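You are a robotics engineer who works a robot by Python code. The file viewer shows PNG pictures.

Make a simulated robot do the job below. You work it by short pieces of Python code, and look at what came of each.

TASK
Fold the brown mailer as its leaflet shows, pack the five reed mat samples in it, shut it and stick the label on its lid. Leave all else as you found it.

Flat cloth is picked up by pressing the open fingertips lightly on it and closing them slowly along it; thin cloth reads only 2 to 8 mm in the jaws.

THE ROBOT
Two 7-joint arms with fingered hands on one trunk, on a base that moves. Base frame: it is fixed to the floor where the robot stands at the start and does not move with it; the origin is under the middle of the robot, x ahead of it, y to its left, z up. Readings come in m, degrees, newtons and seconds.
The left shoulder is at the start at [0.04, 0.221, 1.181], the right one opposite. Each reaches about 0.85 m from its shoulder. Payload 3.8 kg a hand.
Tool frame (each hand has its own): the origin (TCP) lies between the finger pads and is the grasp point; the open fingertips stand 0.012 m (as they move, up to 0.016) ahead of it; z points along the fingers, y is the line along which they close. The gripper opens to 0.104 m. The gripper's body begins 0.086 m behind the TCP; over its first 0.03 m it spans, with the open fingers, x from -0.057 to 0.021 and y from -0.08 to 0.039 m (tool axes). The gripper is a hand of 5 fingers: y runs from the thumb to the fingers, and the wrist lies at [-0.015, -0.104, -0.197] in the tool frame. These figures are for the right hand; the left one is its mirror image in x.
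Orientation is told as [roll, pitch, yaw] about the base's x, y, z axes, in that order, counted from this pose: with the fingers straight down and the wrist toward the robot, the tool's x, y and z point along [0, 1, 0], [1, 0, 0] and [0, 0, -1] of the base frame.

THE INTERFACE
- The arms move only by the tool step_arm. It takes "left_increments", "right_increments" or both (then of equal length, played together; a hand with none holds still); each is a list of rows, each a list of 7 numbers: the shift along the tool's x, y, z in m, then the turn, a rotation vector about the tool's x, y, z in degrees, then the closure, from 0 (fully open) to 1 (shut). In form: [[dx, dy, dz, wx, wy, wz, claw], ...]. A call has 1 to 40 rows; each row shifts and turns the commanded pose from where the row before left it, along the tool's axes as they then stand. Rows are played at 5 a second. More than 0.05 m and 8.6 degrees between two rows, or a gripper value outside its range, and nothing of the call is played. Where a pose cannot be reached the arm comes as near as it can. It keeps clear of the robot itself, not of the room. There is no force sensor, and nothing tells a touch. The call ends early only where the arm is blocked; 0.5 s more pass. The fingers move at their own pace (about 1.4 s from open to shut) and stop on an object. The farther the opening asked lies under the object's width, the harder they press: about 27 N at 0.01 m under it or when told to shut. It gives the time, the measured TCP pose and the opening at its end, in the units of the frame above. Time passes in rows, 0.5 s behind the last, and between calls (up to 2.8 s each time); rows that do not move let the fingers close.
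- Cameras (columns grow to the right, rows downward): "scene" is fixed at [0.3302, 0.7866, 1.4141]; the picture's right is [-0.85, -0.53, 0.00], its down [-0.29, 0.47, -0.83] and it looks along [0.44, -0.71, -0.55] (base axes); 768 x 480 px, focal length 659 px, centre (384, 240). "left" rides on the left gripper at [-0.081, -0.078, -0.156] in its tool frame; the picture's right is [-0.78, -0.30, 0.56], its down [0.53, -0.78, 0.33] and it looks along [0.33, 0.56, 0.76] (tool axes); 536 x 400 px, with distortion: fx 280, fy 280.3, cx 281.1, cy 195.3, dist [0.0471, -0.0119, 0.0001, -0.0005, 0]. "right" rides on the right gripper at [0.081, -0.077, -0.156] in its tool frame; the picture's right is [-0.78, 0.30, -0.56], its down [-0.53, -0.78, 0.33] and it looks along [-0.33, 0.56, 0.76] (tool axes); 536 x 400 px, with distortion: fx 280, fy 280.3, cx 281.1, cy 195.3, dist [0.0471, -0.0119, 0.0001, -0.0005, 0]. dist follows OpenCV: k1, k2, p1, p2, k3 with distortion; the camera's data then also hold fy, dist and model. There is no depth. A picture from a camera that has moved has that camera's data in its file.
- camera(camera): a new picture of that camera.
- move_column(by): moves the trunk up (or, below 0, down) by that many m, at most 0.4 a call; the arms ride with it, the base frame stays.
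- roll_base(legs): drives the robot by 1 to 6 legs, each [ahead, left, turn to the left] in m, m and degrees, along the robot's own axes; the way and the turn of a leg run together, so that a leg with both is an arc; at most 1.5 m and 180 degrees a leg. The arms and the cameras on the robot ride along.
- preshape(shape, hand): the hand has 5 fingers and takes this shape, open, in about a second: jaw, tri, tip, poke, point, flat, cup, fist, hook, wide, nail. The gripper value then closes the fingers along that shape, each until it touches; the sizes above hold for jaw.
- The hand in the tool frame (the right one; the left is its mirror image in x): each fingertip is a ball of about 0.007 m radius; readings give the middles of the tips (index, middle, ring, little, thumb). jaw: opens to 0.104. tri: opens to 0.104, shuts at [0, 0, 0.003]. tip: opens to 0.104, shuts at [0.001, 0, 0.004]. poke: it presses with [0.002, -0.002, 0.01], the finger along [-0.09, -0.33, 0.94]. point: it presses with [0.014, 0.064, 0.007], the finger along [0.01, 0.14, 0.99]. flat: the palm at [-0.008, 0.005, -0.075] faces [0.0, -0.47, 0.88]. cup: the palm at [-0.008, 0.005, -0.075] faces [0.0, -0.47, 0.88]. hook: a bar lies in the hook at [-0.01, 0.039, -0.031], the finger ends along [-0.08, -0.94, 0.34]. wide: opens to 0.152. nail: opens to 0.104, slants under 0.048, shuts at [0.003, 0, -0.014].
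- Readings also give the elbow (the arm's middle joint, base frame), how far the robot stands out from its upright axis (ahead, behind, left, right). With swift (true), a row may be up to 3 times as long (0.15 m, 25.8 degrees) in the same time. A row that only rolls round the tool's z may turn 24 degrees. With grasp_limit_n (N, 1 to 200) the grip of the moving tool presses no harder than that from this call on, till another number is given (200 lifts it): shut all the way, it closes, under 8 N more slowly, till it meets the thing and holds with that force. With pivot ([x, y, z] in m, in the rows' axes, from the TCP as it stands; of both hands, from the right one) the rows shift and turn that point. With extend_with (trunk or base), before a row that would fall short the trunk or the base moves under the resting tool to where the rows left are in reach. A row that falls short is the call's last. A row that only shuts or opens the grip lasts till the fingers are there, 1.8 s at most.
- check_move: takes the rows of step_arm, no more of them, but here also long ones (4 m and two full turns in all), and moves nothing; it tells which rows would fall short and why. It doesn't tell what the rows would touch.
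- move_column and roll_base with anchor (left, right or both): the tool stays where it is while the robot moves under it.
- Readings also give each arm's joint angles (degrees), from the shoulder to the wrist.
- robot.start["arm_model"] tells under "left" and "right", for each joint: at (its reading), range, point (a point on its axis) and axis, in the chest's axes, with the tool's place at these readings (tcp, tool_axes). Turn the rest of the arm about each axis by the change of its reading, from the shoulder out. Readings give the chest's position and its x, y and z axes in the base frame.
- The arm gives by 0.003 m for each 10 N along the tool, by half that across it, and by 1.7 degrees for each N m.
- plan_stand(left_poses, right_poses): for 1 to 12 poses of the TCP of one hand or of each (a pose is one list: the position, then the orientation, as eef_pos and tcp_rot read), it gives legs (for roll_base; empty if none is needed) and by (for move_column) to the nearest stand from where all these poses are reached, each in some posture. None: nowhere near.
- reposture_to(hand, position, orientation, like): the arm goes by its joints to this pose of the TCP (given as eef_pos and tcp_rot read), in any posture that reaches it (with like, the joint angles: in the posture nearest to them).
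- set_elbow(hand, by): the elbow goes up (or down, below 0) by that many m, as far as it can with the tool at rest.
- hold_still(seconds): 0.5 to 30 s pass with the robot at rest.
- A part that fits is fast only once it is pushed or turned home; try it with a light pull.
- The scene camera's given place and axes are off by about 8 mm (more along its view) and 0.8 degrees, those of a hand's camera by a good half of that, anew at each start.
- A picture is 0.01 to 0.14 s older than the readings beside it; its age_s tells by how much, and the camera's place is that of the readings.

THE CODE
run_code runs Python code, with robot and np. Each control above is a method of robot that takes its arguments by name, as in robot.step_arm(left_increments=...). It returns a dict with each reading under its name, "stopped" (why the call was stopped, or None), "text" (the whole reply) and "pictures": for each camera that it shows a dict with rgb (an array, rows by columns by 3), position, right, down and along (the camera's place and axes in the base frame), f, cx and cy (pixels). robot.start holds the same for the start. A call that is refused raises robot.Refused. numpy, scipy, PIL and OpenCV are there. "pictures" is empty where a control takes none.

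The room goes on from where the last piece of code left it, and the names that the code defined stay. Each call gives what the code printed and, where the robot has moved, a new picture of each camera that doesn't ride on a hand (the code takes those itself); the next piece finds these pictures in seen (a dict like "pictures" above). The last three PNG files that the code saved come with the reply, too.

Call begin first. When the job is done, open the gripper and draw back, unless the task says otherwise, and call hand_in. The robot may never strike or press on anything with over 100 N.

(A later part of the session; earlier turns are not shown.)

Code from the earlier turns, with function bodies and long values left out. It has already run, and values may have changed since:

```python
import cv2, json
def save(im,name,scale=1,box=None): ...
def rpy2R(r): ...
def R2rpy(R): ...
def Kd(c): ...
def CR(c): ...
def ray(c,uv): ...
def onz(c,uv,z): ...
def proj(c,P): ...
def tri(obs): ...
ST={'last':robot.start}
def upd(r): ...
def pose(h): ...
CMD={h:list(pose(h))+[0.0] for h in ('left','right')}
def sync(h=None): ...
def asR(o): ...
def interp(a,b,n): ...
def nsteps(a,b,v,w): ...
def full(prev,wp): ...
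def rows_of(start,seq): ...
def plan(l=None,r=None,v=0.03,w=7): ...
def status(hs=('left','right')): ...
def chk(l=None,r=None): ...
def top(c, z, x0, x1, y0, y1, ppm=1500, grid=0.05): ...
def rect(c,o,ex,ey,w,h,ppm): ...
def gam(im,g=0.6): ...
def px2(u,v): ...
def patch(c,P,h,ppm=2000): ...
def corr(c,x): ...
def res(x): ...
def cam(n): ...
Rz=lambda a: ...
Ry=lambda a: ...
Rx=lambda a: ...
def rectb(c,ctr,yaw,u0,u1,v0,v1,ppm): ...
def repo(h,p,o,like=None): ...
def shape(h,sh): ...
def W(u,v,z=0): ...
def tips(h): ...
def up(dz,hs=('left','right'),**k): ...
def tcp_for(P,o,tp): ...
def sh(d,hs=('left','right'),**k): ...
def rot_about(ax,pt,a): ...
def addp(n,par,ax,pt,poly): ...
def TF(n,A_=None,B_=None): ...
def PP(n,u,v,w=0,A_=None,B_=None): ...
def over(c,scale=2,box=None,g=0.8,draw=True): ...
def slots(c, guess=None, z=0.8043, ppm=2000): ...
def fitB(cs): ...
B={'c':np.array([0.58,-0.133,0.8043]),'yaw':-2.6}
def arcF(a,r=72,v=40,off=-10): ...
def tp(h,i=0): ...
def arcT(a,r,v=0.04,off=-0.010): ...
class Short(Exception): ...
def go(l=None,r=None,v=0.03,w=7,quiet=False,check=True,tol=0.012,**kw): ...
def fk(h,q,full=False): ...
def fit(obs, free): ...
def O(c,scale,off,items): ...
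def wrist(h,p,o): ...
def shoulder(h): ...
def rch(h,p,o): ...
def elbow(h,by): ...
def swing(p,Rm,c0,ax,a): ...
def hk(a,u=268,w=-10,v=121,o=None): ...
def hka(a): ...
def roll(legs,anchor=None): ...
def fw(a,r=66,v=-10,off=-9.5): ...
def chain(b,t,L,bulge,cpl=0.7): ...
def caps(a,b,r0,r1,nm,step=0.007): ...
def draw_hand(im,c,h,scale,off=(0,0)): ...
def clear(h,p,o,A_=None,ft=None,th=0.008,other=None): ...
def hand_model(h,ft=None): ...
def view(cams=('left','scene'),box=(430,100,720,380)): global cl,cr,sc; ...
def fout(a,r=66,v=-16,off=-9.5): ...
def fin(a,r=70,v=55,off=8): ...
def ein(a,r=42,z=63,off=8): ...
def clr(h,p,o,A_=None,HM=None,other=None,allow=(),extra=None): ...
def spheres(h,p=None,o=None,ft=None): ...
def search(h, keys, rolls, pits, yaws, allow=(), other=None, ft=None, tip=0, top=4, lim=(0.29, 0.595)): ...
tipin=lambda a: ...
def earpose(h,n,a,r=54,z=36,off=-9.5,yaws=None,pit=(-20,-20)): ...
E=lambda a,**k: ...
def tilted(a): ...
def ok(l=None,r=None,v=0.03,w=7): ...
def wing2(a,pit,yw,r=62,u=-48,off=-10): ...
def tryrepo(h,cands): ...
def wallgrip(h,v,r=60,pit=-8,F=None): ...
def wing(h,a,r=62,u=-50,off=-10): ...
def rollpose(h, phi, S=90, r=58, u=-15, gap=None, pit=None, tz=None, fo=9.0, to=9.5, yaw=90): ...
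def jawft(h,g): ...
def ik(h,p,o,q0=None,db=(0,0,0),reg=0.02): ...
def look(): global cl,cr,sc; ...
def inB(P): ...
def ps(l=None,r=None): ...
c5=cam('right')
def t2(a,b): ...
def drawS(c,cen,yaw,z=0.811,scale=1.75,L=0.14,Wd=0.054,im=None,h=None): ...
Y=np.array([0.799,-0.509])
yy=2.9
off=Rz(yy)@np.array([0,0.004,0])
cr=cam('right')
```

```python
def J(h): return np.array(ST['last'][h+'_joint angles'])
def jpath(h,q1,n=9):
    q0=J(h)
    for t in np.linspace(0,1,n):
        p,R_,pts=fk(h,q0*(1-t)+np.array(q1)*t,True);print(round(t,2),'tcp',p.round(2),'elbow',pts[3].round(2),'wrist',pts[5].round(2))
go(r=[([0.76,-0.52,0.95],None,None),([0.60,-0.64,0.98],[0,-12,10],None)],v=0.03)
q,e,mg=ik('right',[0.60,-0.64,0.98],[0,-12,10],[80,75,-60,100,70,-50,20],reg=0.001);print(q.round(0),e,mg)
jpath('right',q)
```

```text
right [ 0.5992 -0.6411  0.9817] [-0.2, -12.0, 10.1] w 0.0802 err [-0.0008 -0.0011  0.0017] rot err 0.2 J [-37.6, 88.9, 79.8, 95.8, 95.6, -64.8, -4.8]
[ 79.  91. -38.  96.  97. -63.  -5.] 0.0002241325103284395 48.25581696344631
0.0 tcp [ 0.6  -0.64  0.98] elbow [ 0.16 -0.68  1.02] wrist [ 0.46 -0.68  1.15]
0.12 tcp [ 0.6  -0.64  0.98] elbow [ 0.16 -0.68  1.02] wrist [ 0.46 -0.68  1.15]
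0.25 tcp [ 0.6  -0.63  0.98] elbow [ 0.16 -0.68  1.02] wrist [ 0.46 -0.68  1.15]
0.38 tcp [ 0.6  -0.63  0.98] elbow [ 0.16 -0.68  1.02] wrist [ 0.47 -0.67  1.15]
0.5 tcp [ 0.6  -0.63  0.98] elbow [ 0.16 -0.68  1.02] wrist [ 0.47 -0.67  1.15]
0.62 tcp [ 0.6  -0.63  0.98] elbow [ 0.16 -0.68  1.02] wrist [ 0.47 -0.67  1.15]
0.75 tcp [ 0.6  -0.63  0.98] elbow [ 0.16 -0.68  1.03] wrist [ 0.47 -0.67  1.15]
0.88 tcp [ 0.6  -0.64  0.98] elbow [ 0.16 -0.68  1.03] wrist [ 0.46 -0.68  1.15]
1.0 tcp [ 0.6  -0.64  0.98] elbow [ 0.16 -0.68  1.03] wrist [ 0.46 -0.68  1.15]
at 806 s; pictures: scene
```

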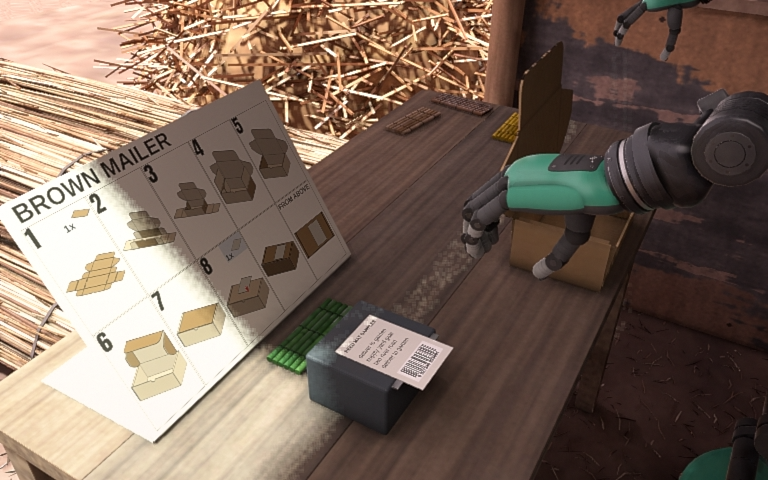

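```python
repo('right',[0.60,-0.64,0.98],[0,-12,10],like=q)
Y=np.array([0.798,-0.510]);off=Rz(yy)@np.array([0,0.003,0])
pg=np.array([Y[0]+off[0],Y[1]+off[1],0.8135])
go(r=[([0.74,-0.52,0.93],[0,-5,5],None),(pg+[0,0,0.03],[0,0,yy],0.27)],v=0.03)
e=pose('right')[0]-CMD['right'][0];print(e, ST['last']['right_elbow'])
go(r=[(pg-e,None,None)],v=0.005)
print(tips('right').round(4))
go(r=[(None,None,0.62)],grasp_limit_n=14)
upd(robot.hold_still(seconds=0.6));status(['right'])
print(tips('right').round(4))
cr=cam('right');save(drawS(cr,Y,yy,h='right'),'r.png')
```

```text
right [ 0.6    -0.6398  0.9787] [-0.3, -11.9, 10.0] w 0.0802 err [ 0.      0.0002 -0.0013] rot err 0.3 J [-37.8, 89.2, 79.2, 95.7, 95.6, -64.5, -4.6]
right [ 0.7972 -0.5071  0.8443] [-0.3, -0.1, 3.0] w 0.0759 err [-0.0006 -0.0001  0.0008] rot err 0.3 J [-58.8, 137.3, 70.8, 55.8, 96.9, -50.3, 10.7]
[-0.0006 -0.0001  0.0008] [0.3683, -0.5609, 1.0495]
right [ 0.7993 -0.5066  0.8128] [-0.3, -0.1, 3.0] w 0.0759 err [0.0008 0.0003 0.0001] rot err 0.3 J [-61.7, 137.7, 70.0, 55.4, 96.8, -46.8, 11.1]
[[ 0.8434 -0.4981  0.8094]
 [ 0.8451 -0.5153  0.8091]
 [ 0.8469 -0.531   0.8127]
 [ 0.8489 -0.5466  0.8271]
 [ 0.7534 -0.5081  0.81  ]]
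right [ 0.7992 -0.5068  0.8129] [-0.3, -0.1, 3.0] w 0.0492 err [0.0007 0.0001 0.0002] rot err 0.3 J [-61.6, 137.6, 69.9, 55.5, 96.7, -46.9, 11.1]
right [ 0.7993 -0.5066  0.8132] [-0.2, -0.1, 3.1] w 0.0471 err [0.0008 0.0003 0.0005] rot err 0.3 J [-61.6, 137.7, 69.9, 55.4, 96.7, -46.9, 11.1]
[[ 0.8301 -0.4994  0.8085]
 [ 0.8313 -0.515   0.8089]
 [ 0.83   -0.5324  0.8131]
 [ 0.8293 -0.5473  0.8251]
 [ 0.7674 -0.508   0.8102]]
at 817 s; pictures: scene, r.png
```

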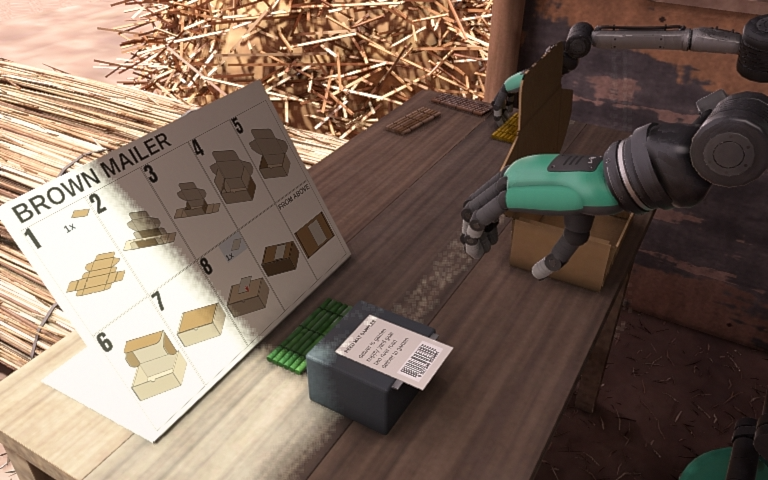

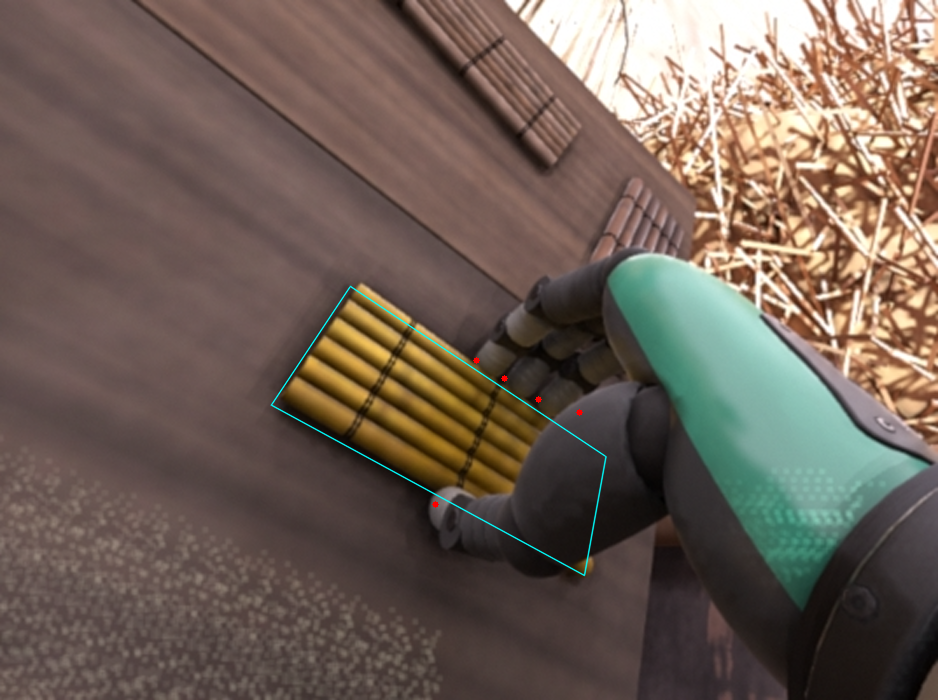

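```python
go(r=[(CMD['right'][0]+[0,0,0.03],None,None)],v=0.006)
go(r=[([0.76,-0.50,0.93],None,None),([0.56,-0.47,0.94],[0,-5,2],None),([0.51,-0.36,0.94],[0,-8,2],None),([0.51,-0.155,0.94],[0,-8,1],None)],v=0.025)
look()
for z in (0.92,0.88,0.85,0.82):
    for u in (-6,0,6):
        for pit in (0,-6):
            p=W(u/1000,0.003,0);p[2]=z;print(z,u,pit,clear('right',p,[0,pit,B['yaw']],th=0.015))
```

```text
right [ 0.798  -0.5074  0.8427] [-0.1, -0.1, 3.1] w 0.0468 err [-0.0005 -0.0005  0.    ] rot err 0.2 J [-58.9, 137.8, 70.4, 55.0, 97.6, -50.0, 10.3]
Traceback (most recent call last):
  File "code128", line 2, in <module>
    go(r=[([0.76,-0.50,0.93],None,None),([0.56,-0.47,0.94],[0,-5,2],None),([0.51,-0.36,0.94],[0,-8,2],None),([0.51,-0.155,0.94],[0,-8,1],None)],v=0.025)
    ~~^^^^^^^^^^^^^^^^^^^^^^^^^^^^^^^^^^^^^^^^^^^^^^^^^^^^^^^^^^^^^^^^^^^^^^^^^^^^^^^^^^^^^^^^^^^^^^^^^^^^^^^^^^^^^^^^^^^^^^^^^^^^^^^^^^^^^^^^^^^^^^^^^^
  File "code22", line 9, in go
    if 'every row is in reach' not in t: raise Short(t[:900])
                                         ^^^^^^^^^^^^^^^^^^^^
Short: right hand would fall short: row 27 (row 27: joint 2 at its end (1 is at the shoulder); short by 0.02 m and 0.0 degrees; another posture of the arm reaches the last pose; with extend_with the robot looks for a place from which the rows are in reach)
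right fingertips at the last pose, as now bent (base frame): [[0.542, -0.148, 0.94], [0.543, -0.165, 0.94], [0.539, -0.181, 0.944], [0.537, -0.197, 0.956], [0.479, -0.156, 0.932]]
at 818 s; pictures: scene
```

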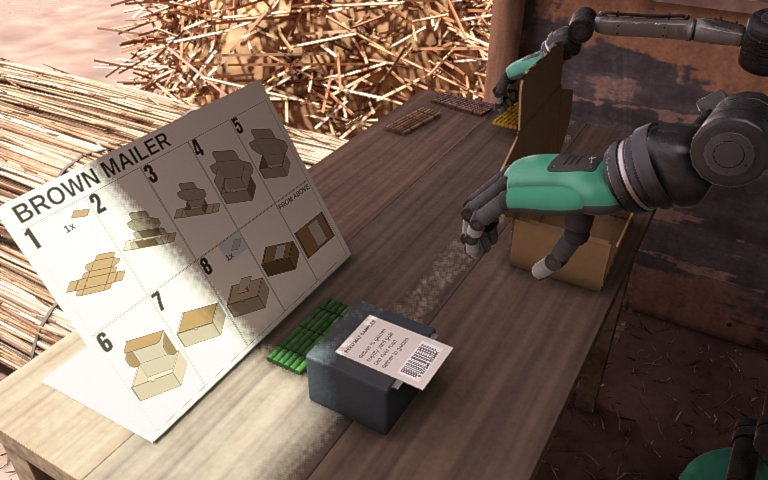

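```python
go(r=[([0.76,-0.52,0.93],None,None),([0.60,-0.64,0.98],[0,-12,10],None)],v=0.025)
pt,ot=[0.58,-0.50,0.96],[0,-10,5]
q,e,mg=ik('right',pt,ot,[70,60,-50,110,60,-70,20],reg=0.001);print(q.round(0),e,mg)
jpath('right',q)
repo('right',pt,ot,like=q)
cr=cam('right');save(cr['rgb'],'r.png',1.5)
```

```text
right [ 0.5997 -0.64    0.9792] [0.0, -12.1, 10.0] w 0.0475 err [-0.0003  0.     -0.0008] rot err 0.1 J [-30.0, 89.1, 72.1, 95.6, 95.7, -64.8, -4.7]
[ 74.  86. -32. 120.  77. -70.  30.] 0.00022357242807472484 24.11715699006203
0.0 tcp [ 0.6  -0.64  0.98] elbow [ 0.16 -0.68  1.02] wrist [ 0.46 -0.68  1.15]
0.12 tcp [ 0.6  -0.63  0.98] elbow [ 0.16 -0.68  1.02] wrist [ 0.46 -0.66  1.15]
0.25 tcp [ 0.59 -0.61  0.97] elbow [ 0.16 -0.68  1.01] wrist [ 0.46 -0.65  1.15]
0.38 tcp [ 0.59 -0.59  0.97] elbow [ 0.16 -0.68  1.01] wrist [ 0.46 -0.63  1.14]
0.5 tcp [ 0.59 -0.58  0.96] elbow [ 0.16 -0.68  1.01] wrist [ 0.46 -0.61  1.14]
0.62 tcp [ 0.59 -0.56  0.96] elbow [ 0.17 -0.68  1.01] wrist [ 0.46 -0.59  1.14]
0.75 tcp [ 0.59 -0.54  0.96] elbow [ 0.17 -0.68  1.01] wrist [ 0.45 -0.57  1.14]
0.88 tcp [ 0.58 -0.52  0.96] elbow [ 0.18 -0.68  1.01] wrist [ 0.45 -0.55  1.14]
1.0 tcp [ 0.58 -0.5   0.96] elbow [ 0.18 -0.68  1.01] wrist [ 0.44 -0.53  1.14]
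right [ 0.5803 -0.5     0.957 ] [0.0, -9.5, 4.7] w 0.0458 err [ 0.0003  0.     -0.003 ] rot err 0.6 J [-67.3, 92.4, 109.9, 120.0, 79.7, -69.4, 30.0]
at 825 s; pictures: scene, r.png
```

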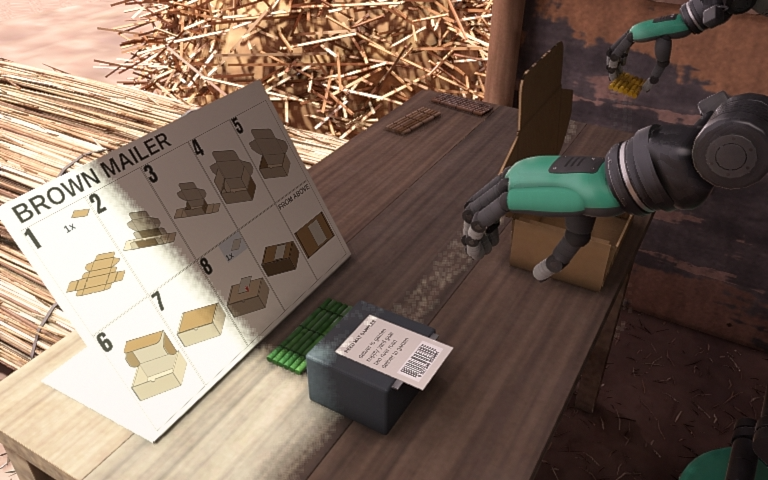

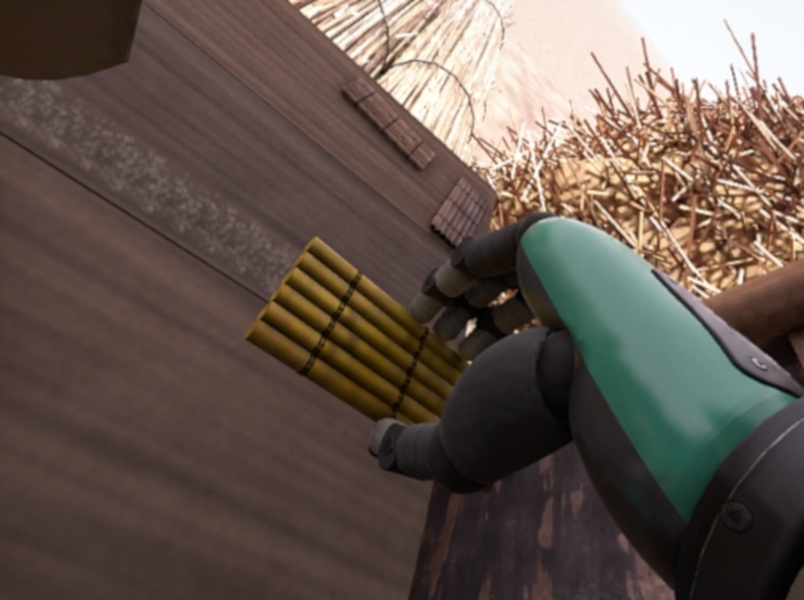

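```python
print(np.array(ST['last']['right_fingertips']))
p,R_=pose('right')
# sample corners (left end, top face) in the tool frame, for a range of assumed heights
for uv in [(315,237),(245,338)]:
    d=R_.T@ray(cr,np.array(uv)/1.5);o_=R_.T@(cr['position']-p)
    print([ (z,((o_+d*(z-o_[2])/d[2])[:2]*1000).round(1).tolist()) for z in (0.002,0.005,0.008,0.011)])
save(gam(cr['rgb'],0.7),'r.png',5,(150,140,350,330))
sc=cam('scene');save(gam(sc['rgb'],0.7),'s.png',8,(590,30,690,110))
```

```text
[[ 0.0055  0.0311  0.0047]
 [-0.0114  0.0307  0.0033]
 [-0.0273  0.0277  0.002 ]
 [-0.0423  0.0278 -0.0117]
 [-0.0004 -0.0316  0.0027]]
[(0.002, [63.7, 31.9]), (0.005, [63.5, 33.9]), (0.008, [63.3, 36.0]), (0.011, [63.1, 38.1])]
[(0.002, [65.4, -24.6]), (0.005, [65.2, -23.5]), (0.008, [65.0, -22.5]), (0.011, [64.9, -21.4])]
at 825 s; pictures: r.png, s.png
```

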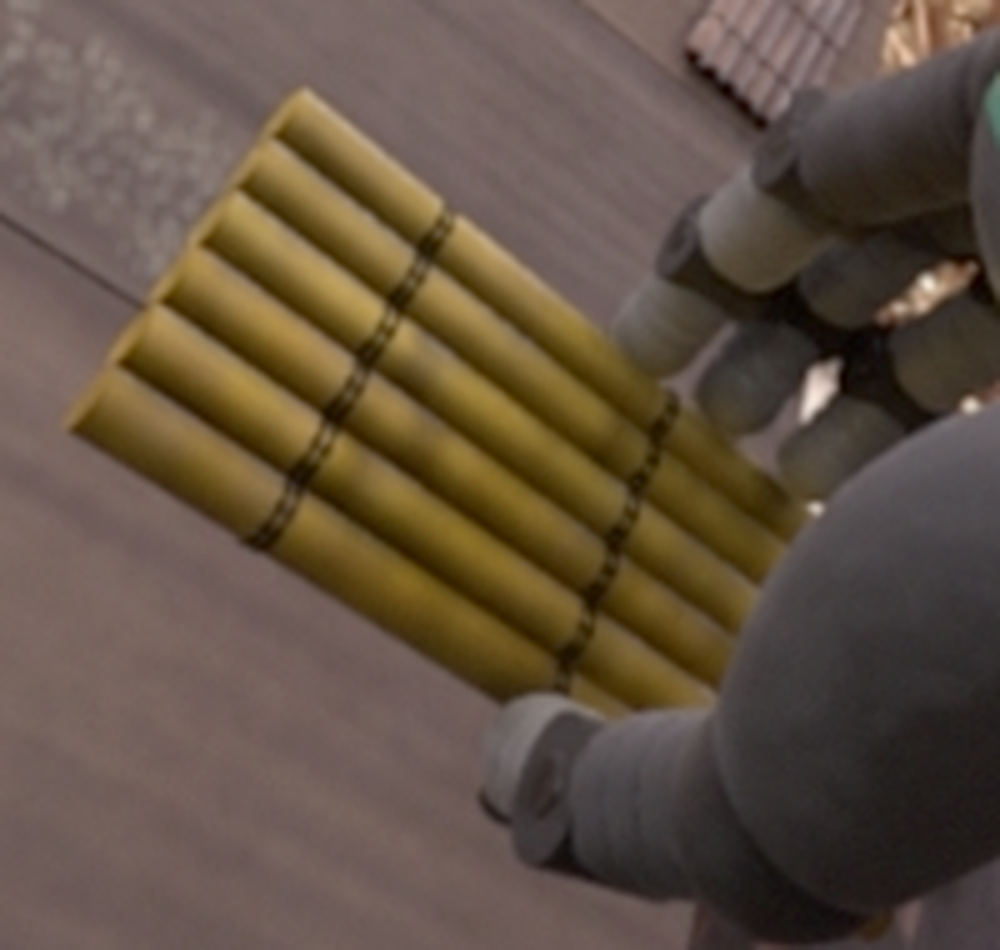

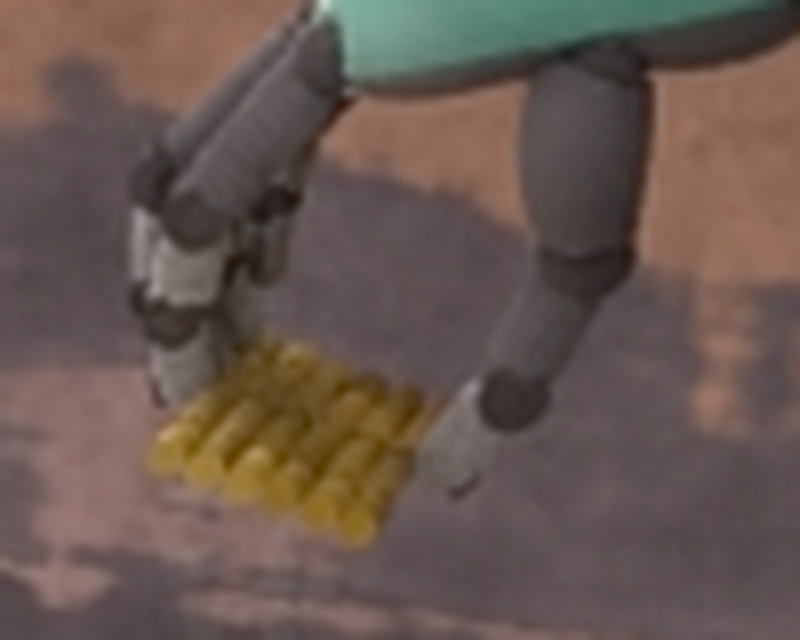

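```python
print(ST['last']['text'][:200]); print(J('right'))
pt,ot=[0.52,-0.52,0.93],[0,-8,5]
for seed in ([40,70,-10,120,40,-90,30],[20,60,10,120,30,-100,30],[60,75,-30,120,60,-70,30]):
    q,e,mg=ik('right',pt,ot,seed,reg=0.0001);print(q.round(0),round(e,2),round(mg),fk('right',q,True)[2][3].round(2))
q,e,mg=ik('right',pt,ot,[40,70,-10,120,40,-90,30],reg=0.0001)
jpath('right',q)
print(robot.check_move(right_increments=rows_of(CMD['right'],[[np.array([0.51,-0.155,0.94]),asR([0,-8,1]),CMD['right'][2]]]))['text'])
```

```text
time_s: 825.1
left_eef_pos: [0.5007, 0.2795, 1.0461]
left_tcp_rot: [-0.2, -14.8, -0.1]
left_grip_width: 0.0413
left_shape: jaw
left_fingertips: [[-0.0068, 0.0282, 0.004], [0.0109, 0.0285, 0.0038], [0.
[-67.3  92.4 109.9 120.   79.7 -69.4  30. ]
[ 23.  64.  31. 130.  70. -91.  21.] 0.0 14 [ 0.17 -0.66  0.89]
[  35.   51.   25.  130.   61. -103.   15.] 0.0 12 [ 0.21 -0.62  0.84]
[ 65. 114. -33. 130.  94. -49.  27.] 0.0 14 [ 0.08 -0.66  1.09]
0.0 tcp [ 0.58 -0.5   0.96] elbow [ 0.18 -0.68  1.02] wrist [ 0.45 -0.53  1.14]
0.12 tcp [ 0.56 -0.53  0.96] elbow [ 0.16 -0.68  1.01] wrist [ 0.43 -0.54  1.14]
0.25 tcp [ 0.55 -0.55  0.96] elbow [ 0.14 -0.68  1.01] wrist [ 0.42 -0.55  1.14]
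0.38 tcp [ 0.53 -0.57  0.96] elbow [ 0.13 -0.68  0.99] wrist [ 0.4  -0.56  1.14]
0.5 tcp [ 0.52 -0.58  0.95] elbow [ 0.13 -0.68  0.97] wrist [ 0.39 -0.57  1.13]
0.62 tcp [ 0.52 -0.58  0.94] elbow [ 0.13 -0.67  0.95] wrist [ 0.39 -0.58  1.12]
0.75 tcp [ 0.51 -0.57  0.93] elbow [ 0.13 -0.67  0.93] wrist [ 0.38 -0.57  1.12]
0.88 tcp [ 0.52 -0.55  0.93] elbow [ 0.15 -0.66  0.91] wrist [ 0.39 -0.56  1.11]
1.0 tcp [ 0.52 -0.52  0.93] elbow [ 0.17 -0.66  0.89] wrist [ 0.39 -0.55  1.11]
right hand would fall short: row 1 (row 1: joint 2 at its end (1 is at the shoulder); short by 0.02 m and 0.0 degrees; another posture of the arm reaches the last pose; with extend_with the robot looks for a place from which the rows are in reach)
right fingertips at the last pose, as now bent (base frame): [[0.542, -0.148, 0.941], [0.541, -0.165, 0.94], [0.537, -0.182, 0.943], [0.537, -0.197, 0.956], [0.479, -0.156, 0.933]]
at 825 s; pictures: scene
```

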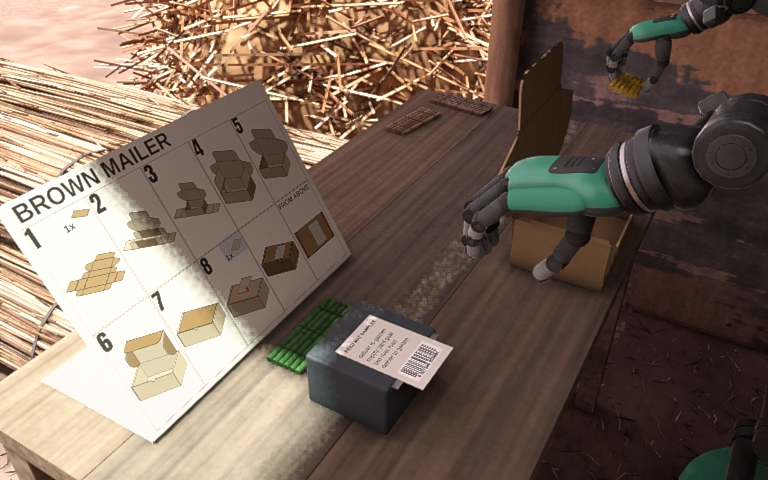

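```python
go(r=[([0.57,-0.64,0.96],[0,-12,10],None)],v=0.025)
elbow('right',-0.11)
go(r=[([0.56,-0.55,0.94],[0,-10,6],None),([0.53,-0.42,0.94],[0,-8,3],None)],v=0.025)
print(ST['last']['right_elbow'],np.array(ST['last']['right_fingertips']))
```

```text
right [ 0.5693 -0.639   0.9582] [-0.1, -12.1, 10.0] w 0.04 err [-0.0007  0.001  -0.0018] rot err 0.1 J [-56.3, 82.0, 97.0, 103.1, 96.6, -62.9, -4.6]
None [0.1971, -0.6524, 0.8994]
right [ 0.5689 -0.6394  0.9578] [-0.1, -12.1, 10.1] w 0.04 err [-0.0011  0.0006 -0.0022] rot err 0.2 J [35.8, 62.1, 26.9, 103.0, 72.8, -88.6, -7.2]
right [ 0.5301 -0.4188  0.9392] [-0.4, -8.1, 2.9] w 0.04 err [ 0.0001  0.0012 -0.0008] rot err 0.4 J [54.5, 62.6, -6.8, 135.5, 60.8, -97.2, 40.8]
[0.2421, -0.6447, 0.9188] [[ 0.0057  0.0261  0.0038]
 [-0.0113  0.0265  0.0042]
 [-0.0277  0.0274  0.0002]
 [-0.0422  0.0298 -0.0118]
 [-0.0002 -0.0273  0.0029]]
at 834 s; pictures: scene
```

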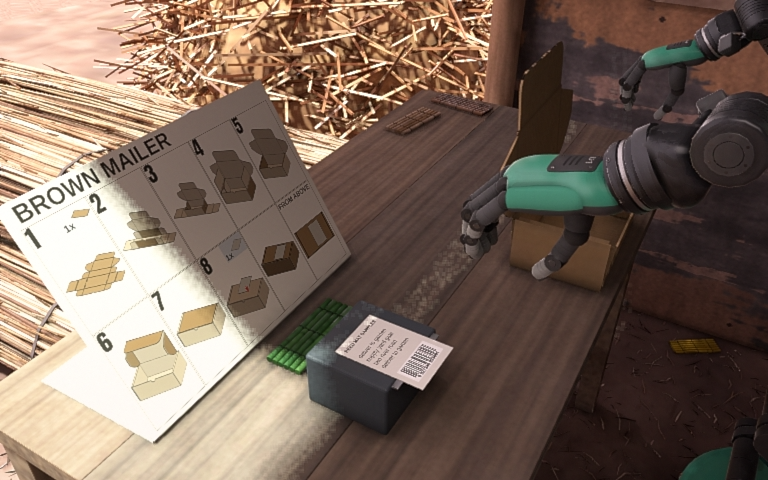

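```python
sc=cam('scene');save(gam(sc['rgb'],0.6),'s.png',5,(560,260,768,480))
for uv in [(695,345),(671,342),(716,340),(719,350),(673,352)]: print(onz(sc,uv,0.006).round(3))
P=onz(sc,(695,345),0.006)
for o in ([0,0,0],[0,20,0],[0,28,0],[0,0,90],[0,28,90],[0,28,-90]):
    print(o);ps(r=[([P[0],P[1],0.012],o)])
for z in (0.03,0.05,0.08,0.12):
    print(z);ps(r=[([P[0],P[1],z],[0,25,0])])
```

```text
[ 0.316 -0.997  0.006]
[ 0.382 -0.972  0.006]
[ 0.265 -1.056  0.006]
[ 0.25  -1.013  0.006]
[ 0.367 -0.93   0.006]
[0, 0, 0]
legs: None by: None
[0, 20, 0]
legs: None by: None
[0, 28, 0]
legs: None by: None
[0, 0, 90]
legs: None by: None
[0, 28, 90]
legs: None by: None
[0, 28, -90]
legs: None by: None
0.03
legs: None by: None
0.05
legs: None by: None
0.08
legs: None by: None
0.12
legs: None by: None
at 834 s; pictures: scene, s.png
```

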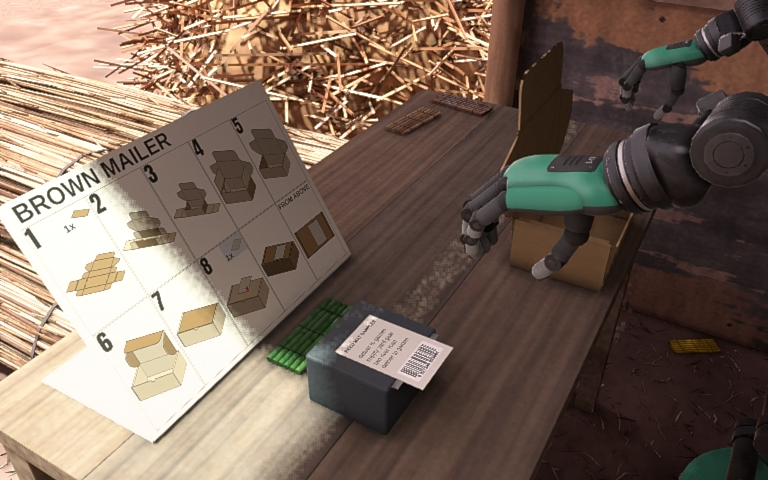

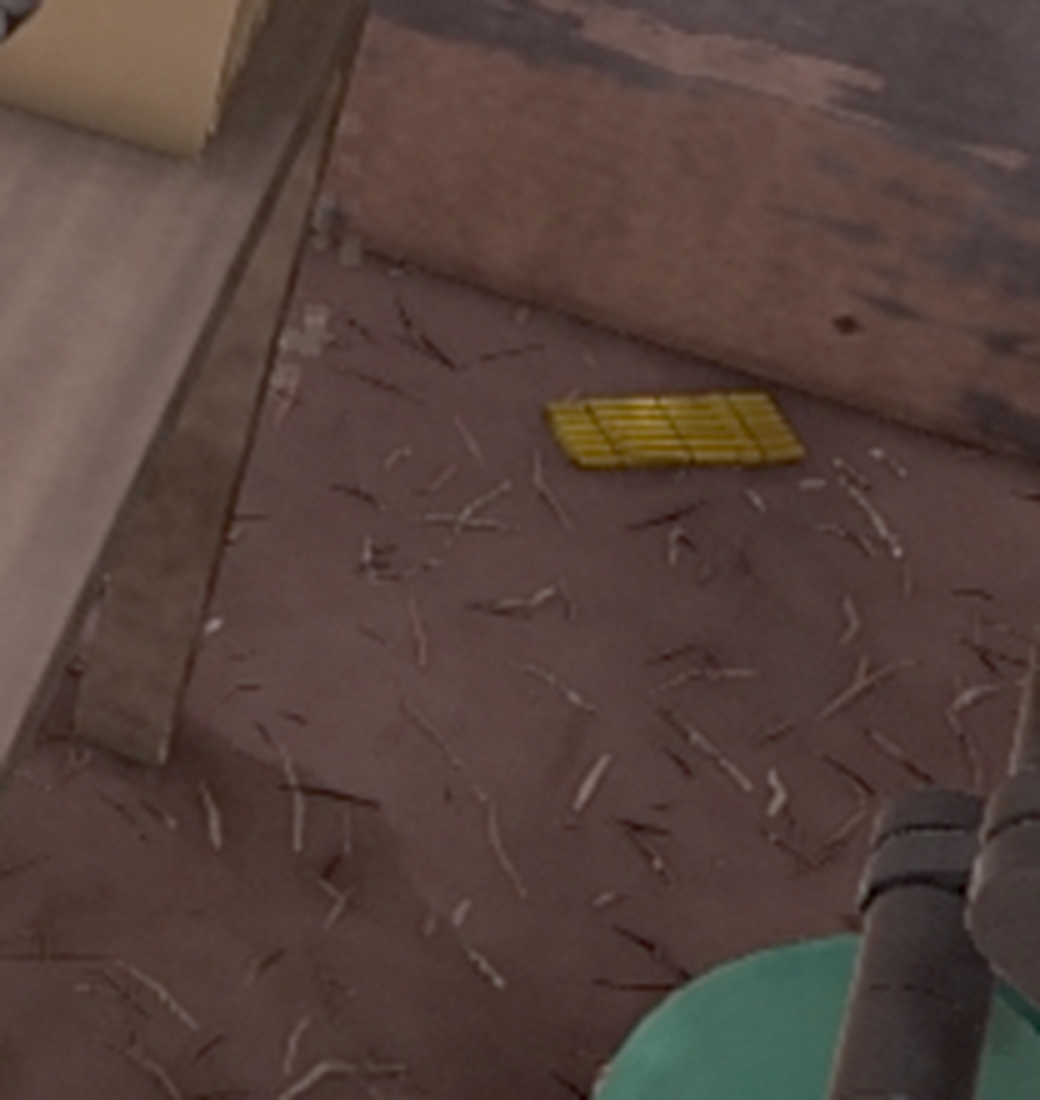

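```python
import time
for z in (0.30,0.2,0.15,0.1,0.06,0.03,0.012):
    for o in ([0,28,0],[0,10,0],[0,28,90]):
        print(z,o,end=' ');ps(r=[([0.1,-0.2,z],o)])
for z in (0.7,0.6,0.5,0.4,0.3,0.2):
    print('at sample',z,end=' ');ps(r=[([P[0],P[1],z],[0,0,-90])])
```

```text
0.3 [0, 28, 0] legs: [[-0.15, 0.15, 0.0]] by: 0.0
0.3 [0, 10, 0] legs: [[-0.075, 0.225, 0.0]] by: 0.0
0.3 [0, 28, 90] legs: [[0.0, 0.225, 0.0]] by: 0.0
0.2 [0, 28, 0] legs: [[-0.225, 0.15, 0.0]] by: -0.1
0.2 [0, 10, 0] legs: [[-0.15, 0.225, 0.0]] by: -0.1
0.2 [0, 28, 90] legs: [[-0.225, 0.15, 0.0]] by: -0.1
0.15 [0, 28, 0] legs: [[-0.15, 0.225, 0.0]] by: -0.1
0.15 [0, 10, 0] legs: [[-0.15, 0.225, 0.0]] by: -0.1
0.15 [0, 28, 90] legs: [[-0.225, 0.15, 0.0], [0.0, 0.0, 15.0]] by: -0.1
0.1 [0, 28, 0] legs: [[-0.15, 0.225, 0.0]] by: -0.1
0.1 [0, 10, 0] legs: [[-0.225, 0.225, 0.0]] by: -0.1
0.1 [0, 28, 90] legs: [[-0.225, 0.15, 0.0], [0.0, 0.0, 15.0]] by: -0.1
0.06 [0, 28, 0] legs: None by: None
0.06 [0, 10, 0] legs: None by: None
0.06 [0, 28, 90] legs: None by: None
0.03 [0, 28, 0] legs: None by: None
0.03 [0, 10, 0] legs: None by: None
0.03 [0, 28, 90] legs: None by: None
0.012 [0, 28, 0] legs: None by: None
0.012 [0, 10, 0] legs: None by: None
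0.012 [0, 28, 90] legs: None by: None
at sample 0.7 legs: [[0.15, -0.075, 0.0]] by: -0.1
at sample 0.6 legs: [[0.15, -0.075, 0.0]] by: -0.1
at sample 0.5 legs: [[0.15, -0.075, 0.0]] by: -0.1
at sample 0.4 legs: [[0.15, -0.075, 0.0]] by: -0.1
at sample 0.3 legs: [[0.15, -0.075, 0.0]] by: -0.1
at sample 0.2 legs: None by: None
at 834 s; pictures: scene
```

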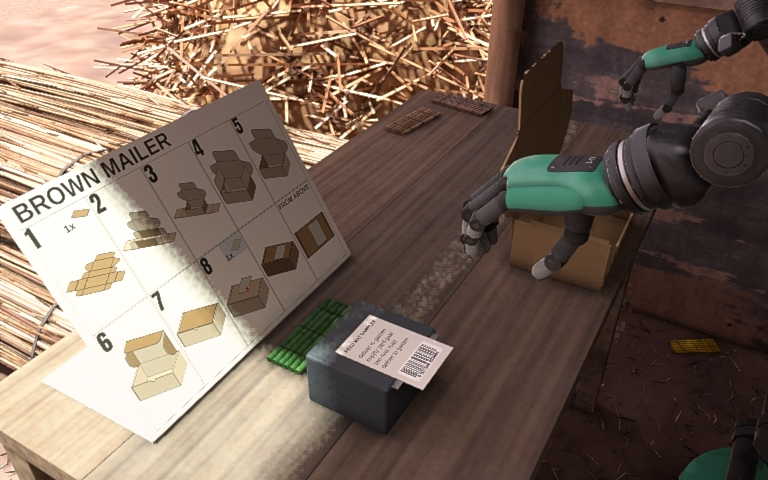

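```python
print(robot.plan_stand(right_poses=[[0.8,-0.4,0.9,0,0,0]]).keys())
for p in ([1.15,-0.4,0.95],[1.25,-0.4,0.95],[1.4,-0.4,0.95],[1.7,-0.4,0.95]):
    print(p,end=' ');ps(r=[(p,[0,0,0])])
for p in ([0.2,0.9,0.95],[0.2,1.3,0.95],[0.0,1.8,0.95]):
    print(p,end=' ');ps(l=[(p,[0,0,60])])
for p in ([-0.9,0.2,0.95],[-1.3,0.2,0.95]):
    print(p,end=' ');ps(l=[(p,[0,0,170])])
for p in ([0.0,-1.3,0.95],[0.0,-1.5,0.95],[0.0,-1.8,0.95]):
    print(p,end=' ');ps(r=[(p,[0,0,-80])])
for z in (0.27,0.24,0.2,0.16,0.12):
    for o in ([0,-5,-90],[0,10,-90],[0,-10,-60]):
        print('at sample',z,o,end=' ');ps(r=[([P[0],P[1],z],o)])
```

```text
dict_keys(['stopped', 'text', 'legs', 'by', 'pictures'])
[1.15, -0.4, 0.95] legs: None by: None
[1.25, -0.4, 0.95] legs: None by: None
[1.4, -0.4, 0.95] legs: None by: None
[1.7, -0.4, 0.95] legs: None by: None
[0.2, 0.9, 0.95] legs: [[0.0, 0.3, 0.0]] by: 0.0
[0.2, 1.3, 0.95] legs: None by: None
[0.0, 1.8, 0.95] legs: None by: None
[-0.9, 0.2, 0.95] legs: [[-0.45, 0.225, 0.0]] by: 0.1
[-1.3, 0.2, 0.95] legs: [[-0.825, 0.15, 0.0]] by: 0.1
[0.0, -1.3, 0.95] legs: None by: None
[0.0, -1.5, 0.95] legs: None by: None
[0.0, -1.8, 0.95] legs: None by: None
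at sample 0.27 [0, -5, -90] legs: [[0.15, -0.075, 0.0]] by: -0.1
at sample 0.27 [0, 10, -90] legs: None by: None
at sample 0.27 [0, -10, -60] legs: None by: None
at sample 0.24 [0, -5, -90] legs: None by: None
at sample 0.24 [0, 10, -90] legs: None by: None
at sample 0.24 [0, -10, -60] legs: None by: None
at sample 0.2 [0, -5, -90] legs: None by: None
at sample 0.2 [0, 10, -90] legs: None by: None
at sample 0.2 [0, -10, -60] legs: None by: None
at sample 0.16 [0, -5, -90] legs: None by: None
at sample 0.16 [0, 10, -90] legs: None by: None
at sample 0.16 [0, -10, -60] legs: None by: None
at sample 0.12 [0, -5, -90] legs: None by: None
at sample 0.12 [0, 10, -90] legs: None by: None
at sample 0.12 [0, -10, -60] legs: None by: None
at 834 s; pictures: scene
```

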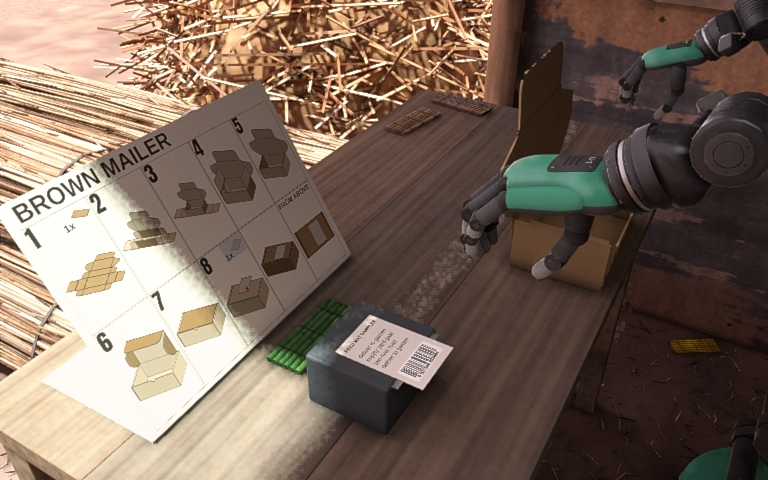

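```python
def psq(l=None,r=None):
    kw={}
    if l: kw['left_poses']=[[float(x) for x in list(p)+list(o)] for p,o in l]
    if r: kw['right_poses']=[[float(x) for x in list(p)+list(o)] for p,o in r]
    a=robot.plan_stand(**kw)
    if a['legs'] is None: return None
    x,y,th=ST['last']['robot x, y, heading']
    for f,l_,t in a['legs']:
        d=Rz(th)@[f,l_,0];x+=d[0];y+=d[1];th+=t
    return (round(x,2),round(y,2),round(th),a['by'])
t0=time.time()
for y in (-0.5,-0.6,-0.7,-0.8,-0.9):
    print(y,[(x,psq(r=[([x,y,0.13],[0,20,-45])])) for x in (-0.1,0.1,0.25,0.4)],round(time.time()-t0))
```

```text
-0.5 [(-0.1, (np.float64(-0.11), np.float64(-0.09), -30, -0.1)), (0.1, (np.float64(-0.04), np.float64(-0.16), 0, -0.1)), (0.25, (0.04, -0.16, 0, -0.1)), (0.4, (np.float64(0.19), np.float64(-0.24), 0, -0.1))] 1
-0.6 [(-0.1, (np.float64(-0.11), np.float64(-0.09), -30, -0.1)), (0.1, (np.float64(-0.04), np.float64(-0.16), 0, -0.1)), (0.25, (0.04, -0.16, 0, -0.1)), (0.4, (np.float64(0.19), np.float64(-0.24), 0, -0.1))] 2
-0.7 [(-0.1, None), (0.1, None), (0.25, (np.float64(0.19), np.float64(-0.24), 0, -0.1)), (0.4, (np.float64(0.19), np.float64(-0.24), 0, -0.1))] 2
-0.8 [(-0.1, None), (0.1, None), (0.25, None), (0.4, None)] 3
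-0.9 [(-0.1, None), (0.1, None), (0.25, None), (0.4, None)] 4
at 834 s; pictures: scene
```

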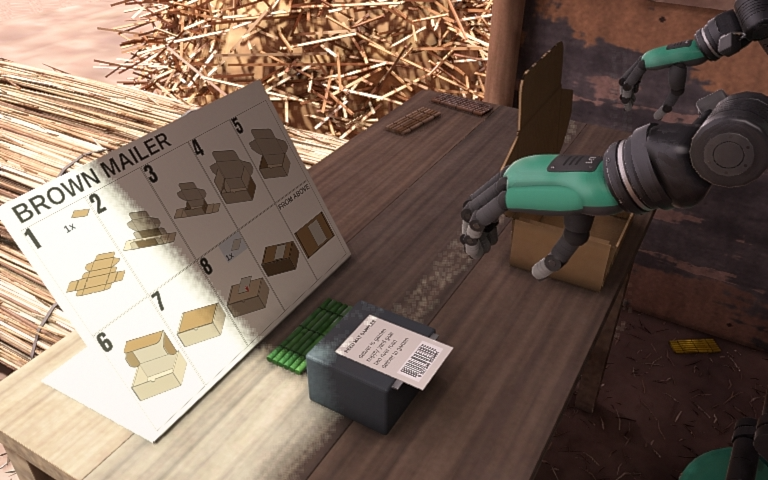

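```python
go(r=[([0.55,-0.55,0.97],[0,-10,-10],None),([0.50,-0.75,1.0],[0,-5,-45],None),([0.36,-0.85,1.0],[0,5,-70],None)],v=0.04)
print(ST['last']['right_elbow'])
d1=cam('right');save(gam(d1['rgb'],0.7),'r1.png',2)
go(r=[([0.25,-0.80,1.0],[0,25,-95],None)],v=0.04)
print(ST['last']['right_elbow'])
d2=cam('right');save(gam(d2['rgb'],0.7),'r2.png',2)
```

```text
right [ 0.3612 -0.8496  0.9994] [-0.2, 5.0, -70.2] w 0.04 err [ 0.0012  0.0004 -0.0006] rot err 0.3 J [-9.3, 74.5, 78.8, 93.0, 45.0, -115.5, 34.2]
[0.1201, -0.6725, 0.9642]
Traceback (most recent call last):
  File "code137", line 4, in <module>
    go(r=[([0.25,-0.80,1.0],[0,25,-95],None)],v=0.04)
    ~~^^^^^^^^^^^^^^^^^^^^^^^^^^^^^^^^^^^^^^^^^^^^^^^
  File "code22", line 9, in go
    if 'every row is in reach' not in t: raise Short(t[:900])
                                         ^^^^^^^^^^^^^^^^^^^^
Short: right hand would fall short: row 3, 4, 5 (row 3: joint 1, 6 at its end (1 is at the shoulder); short by 0.009 m and 3.0 degrees; another posture of the arm reaches the last pose; with extend_with the robot looks for a place from which the rows are in reach)
right fingertips at the last pose, as now bent (base frame): [[0.254, -0.822, 0.985], [0.237, -0.822, 0.985], [0.22, -0.822, 0.989], [0.206, -0.828, 0.998], [0.253, -0.773, 1.009]]
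at 838 s; pictures: scene, r1.png
```

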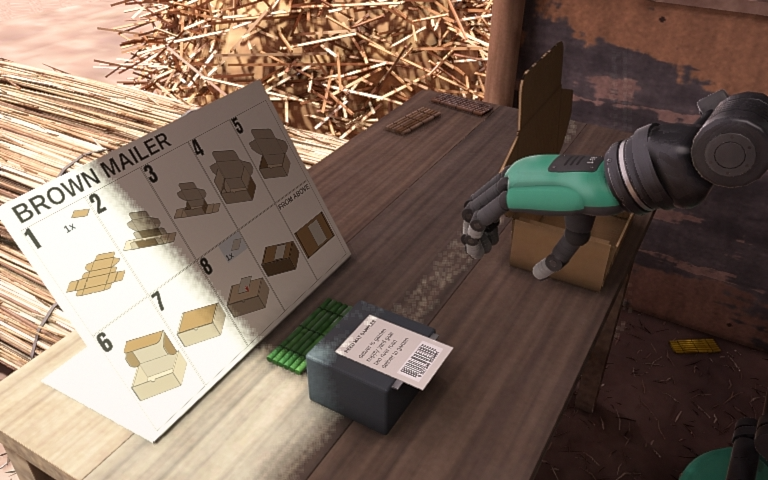

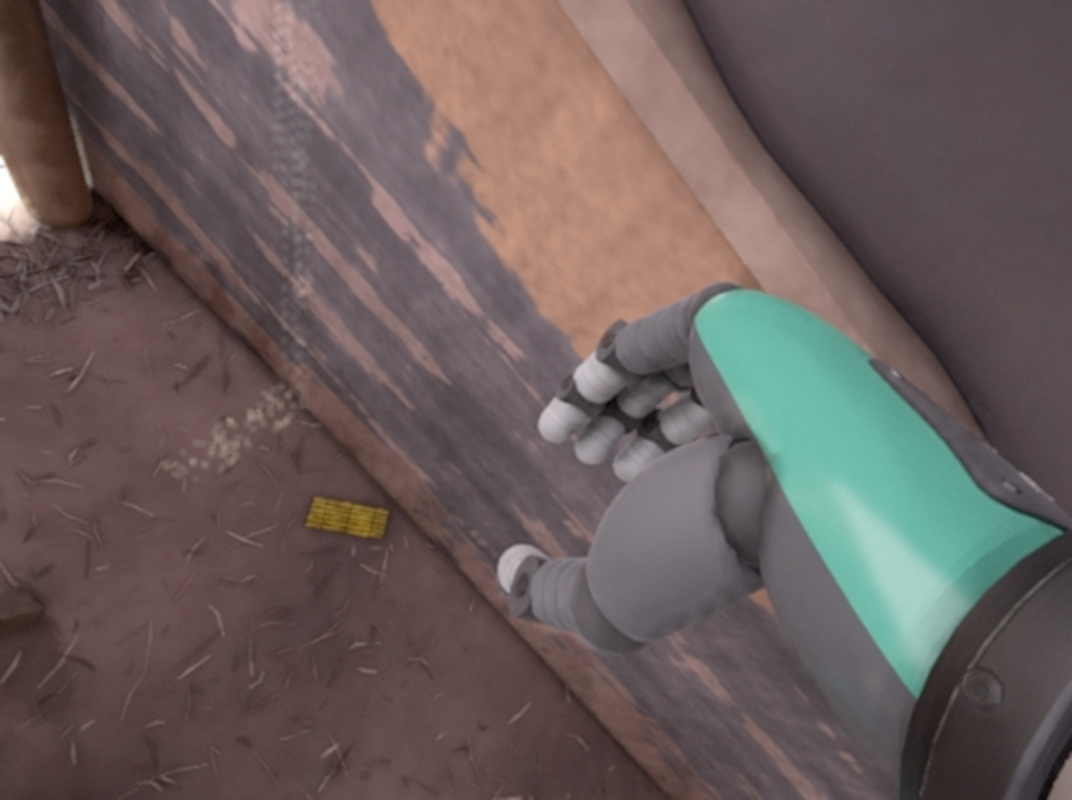

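```python
for uv in [(314,497),(389,510),(382,539),(306,527)]: print(onz(d1,np.array(uv)/2,0.007).round(3))
print('wall',[onz(d1,np.array(uv)/2,0.0).round(3) for uv in [(160,258),(300,405),(440,555),(660,790)]])
print('canes',[onz(c5,np.array(uv)/2,0.748).round(3) for uv in [(184,332),(105,376),(10,432)]])
def camsee(h,p,o,T):
    m=np.array([-1,1,1]) if h=='left' else np.ones(3)
    R_=asR(o);c=np.array(p)+R_@(np.array([0.081,-0.077,-0.156])*m)
    if h=='right': ax=np.array([[-0.78,0.30,-0.56],[-0.53,-0.78,0.33],[-0.33,0.56,0.76]])
    else: ax=np.array([[-0.78,-0.30,0.56],[0.53,-0.78,0.33],[0.33,0.56,0.76]])
    Q=(np.atleast_2d(T)-c)@R_@ax.T;uv=Q[:,:2]/Q[:,2:]*280+[281,195]
    okk=(Q[:,2]>0)&(uv[:,0]>5)&(uv[:,0]<531)&(uv[:,1]>5)&(uv[:,1]<395)
    hand=((uv[:,0]>240)&(uv[:,1]>135)) if h=='right' else ((uv[:,0]<320)&(uv[:,1]>140))
    return okk&~hand,c
T=np.array([[0.15,y,0.748] for y in (-0.55,-0.65,-0.75,-0.85,-0.95)])
out=[]
for x in (0.1,0.2,0.3,0.4):
  for y in (-0.65,-0.75,-0.85):
    for ya in range(-120,151,30):
      for pi in (-15,0,15,30):
        for ro in (-30,0,30):
          p=[x,y,1.02];o=[ro,pi,ya];v_,c=camsee('right',p,o,T)
          if v_.sum()>=5 and 0.33<rch('right',p,o)<0.58: out.append((p,o))
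print(len(out))
res=[]
for p,o in out[::max(1,len(out)//60)]:
    q,e,mg=ik('right',p,o);res.append((round(mg),p,o,q.round(0),round(e)))
res.sort(key=lambda x:-x[0]+x[4]*10)
for x in res[:6]: print(x)
```

```text
[ 0.392 -0.982  0.007]
[ 0.279 -1.067  0.007]
[ 0.246 -1.021  0.007]
[ 0.359 -0.938  0.007]
wall [array([ 0.904, -1.066,  0.   ]), array([ 0.548, -1.076,  0.   ]), array([ 0.137, -1.086,  0.   ]), array([-0.604, -1.115,  0.   ])]
canes [array([ 0.136, -0.575,  0.748]), array([ 0.163, -0.622,  0.748]), array([ 0.187, -0.663,  0.748])]
82
(16, [0.4, -0.85, 1.02], [30, 30, 150], array([ 120.,   10.,   67.,   72., -117.,  -99.,  135.]), 0)
(14, [0.4, -0.75, 1.02], [0, 30, 60], array([  36.,  120.,  -12.,   79.,  124., -101.,  -74.]), 0)
(12, [0.4, -0.75, 1.02], [30, 30, 150], array([ 113.,   -7.,   60.,   93., -118., -103.,  130.]), 0)
(10, [0.1, -0.65, 1.02], [-30, 0, 30], array([ -52.,   10.,  137.,  123.,  133., -104.,  -71.]), 0)
(10, [0.1, -0.75, 1.02], [-30, 0, 30], array([ -55.,   24.,  130.,  105.,  122., -105.,  -78.]), 0)
(9, [0.3, -0.85, 1.02], [30, 30, 120], array([ 121.,   17.,   66.,   73., -123., -106.,  153.]), 0)
at 838 s; pictures: none, as the robot has not moved
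```

```python
go(r=[([0.42,-0.80,1.0],[0,5,-20],None),([0.42,-0.77,1.01],[0,15,30],None),([0.4,-0.75,1.02],[0,30,60],None)],v=0.04)
d2=cam('right');save(gam(d2['rgb'],0.7),'r1.png',2)
go(r=[([0.4,-0.83,1.0],[0,26,60],None)],v=0.04)
d3=cam('right');save(gam(d3['rgb'],0.7),'r2.png',2)
save(np.hstack([gam(top(c,0.748,-0.2,0.6,-1.1,-0.25,1000),0.7) for c in (d2,d3)]),'t.png')
print(ST['last']['right_elbow'],d2['position'],d3['position'])
```

```text
right [ 0.4006 -0.7507  1.0197] [-0.2, 29.9, 60.0] w 0.04 err [ 0.0006 -0.0007 -0.0003] rot err 0.2 J [38.4, 103.6, 6.3, 78.8, 106.0, -115.6, -67.3]
right [ 0.3991 -0.8293  1.0007] [-0.1, 25.7, 59.9] w 0.04 err [-0.0009  0.0007  0.0007] rot err 0.3 J [22.2, 111.3, 3.2, 56.3, 116.1, -107.4, -87.9]
[0.1596, -0.6557, 1.1185] [ 0.3413 -0.7018  1.2005] [ 0.3334 -0.7948  1.1827]
at 844 s; pictures: scene, r1.png, r2.png, t.png
```

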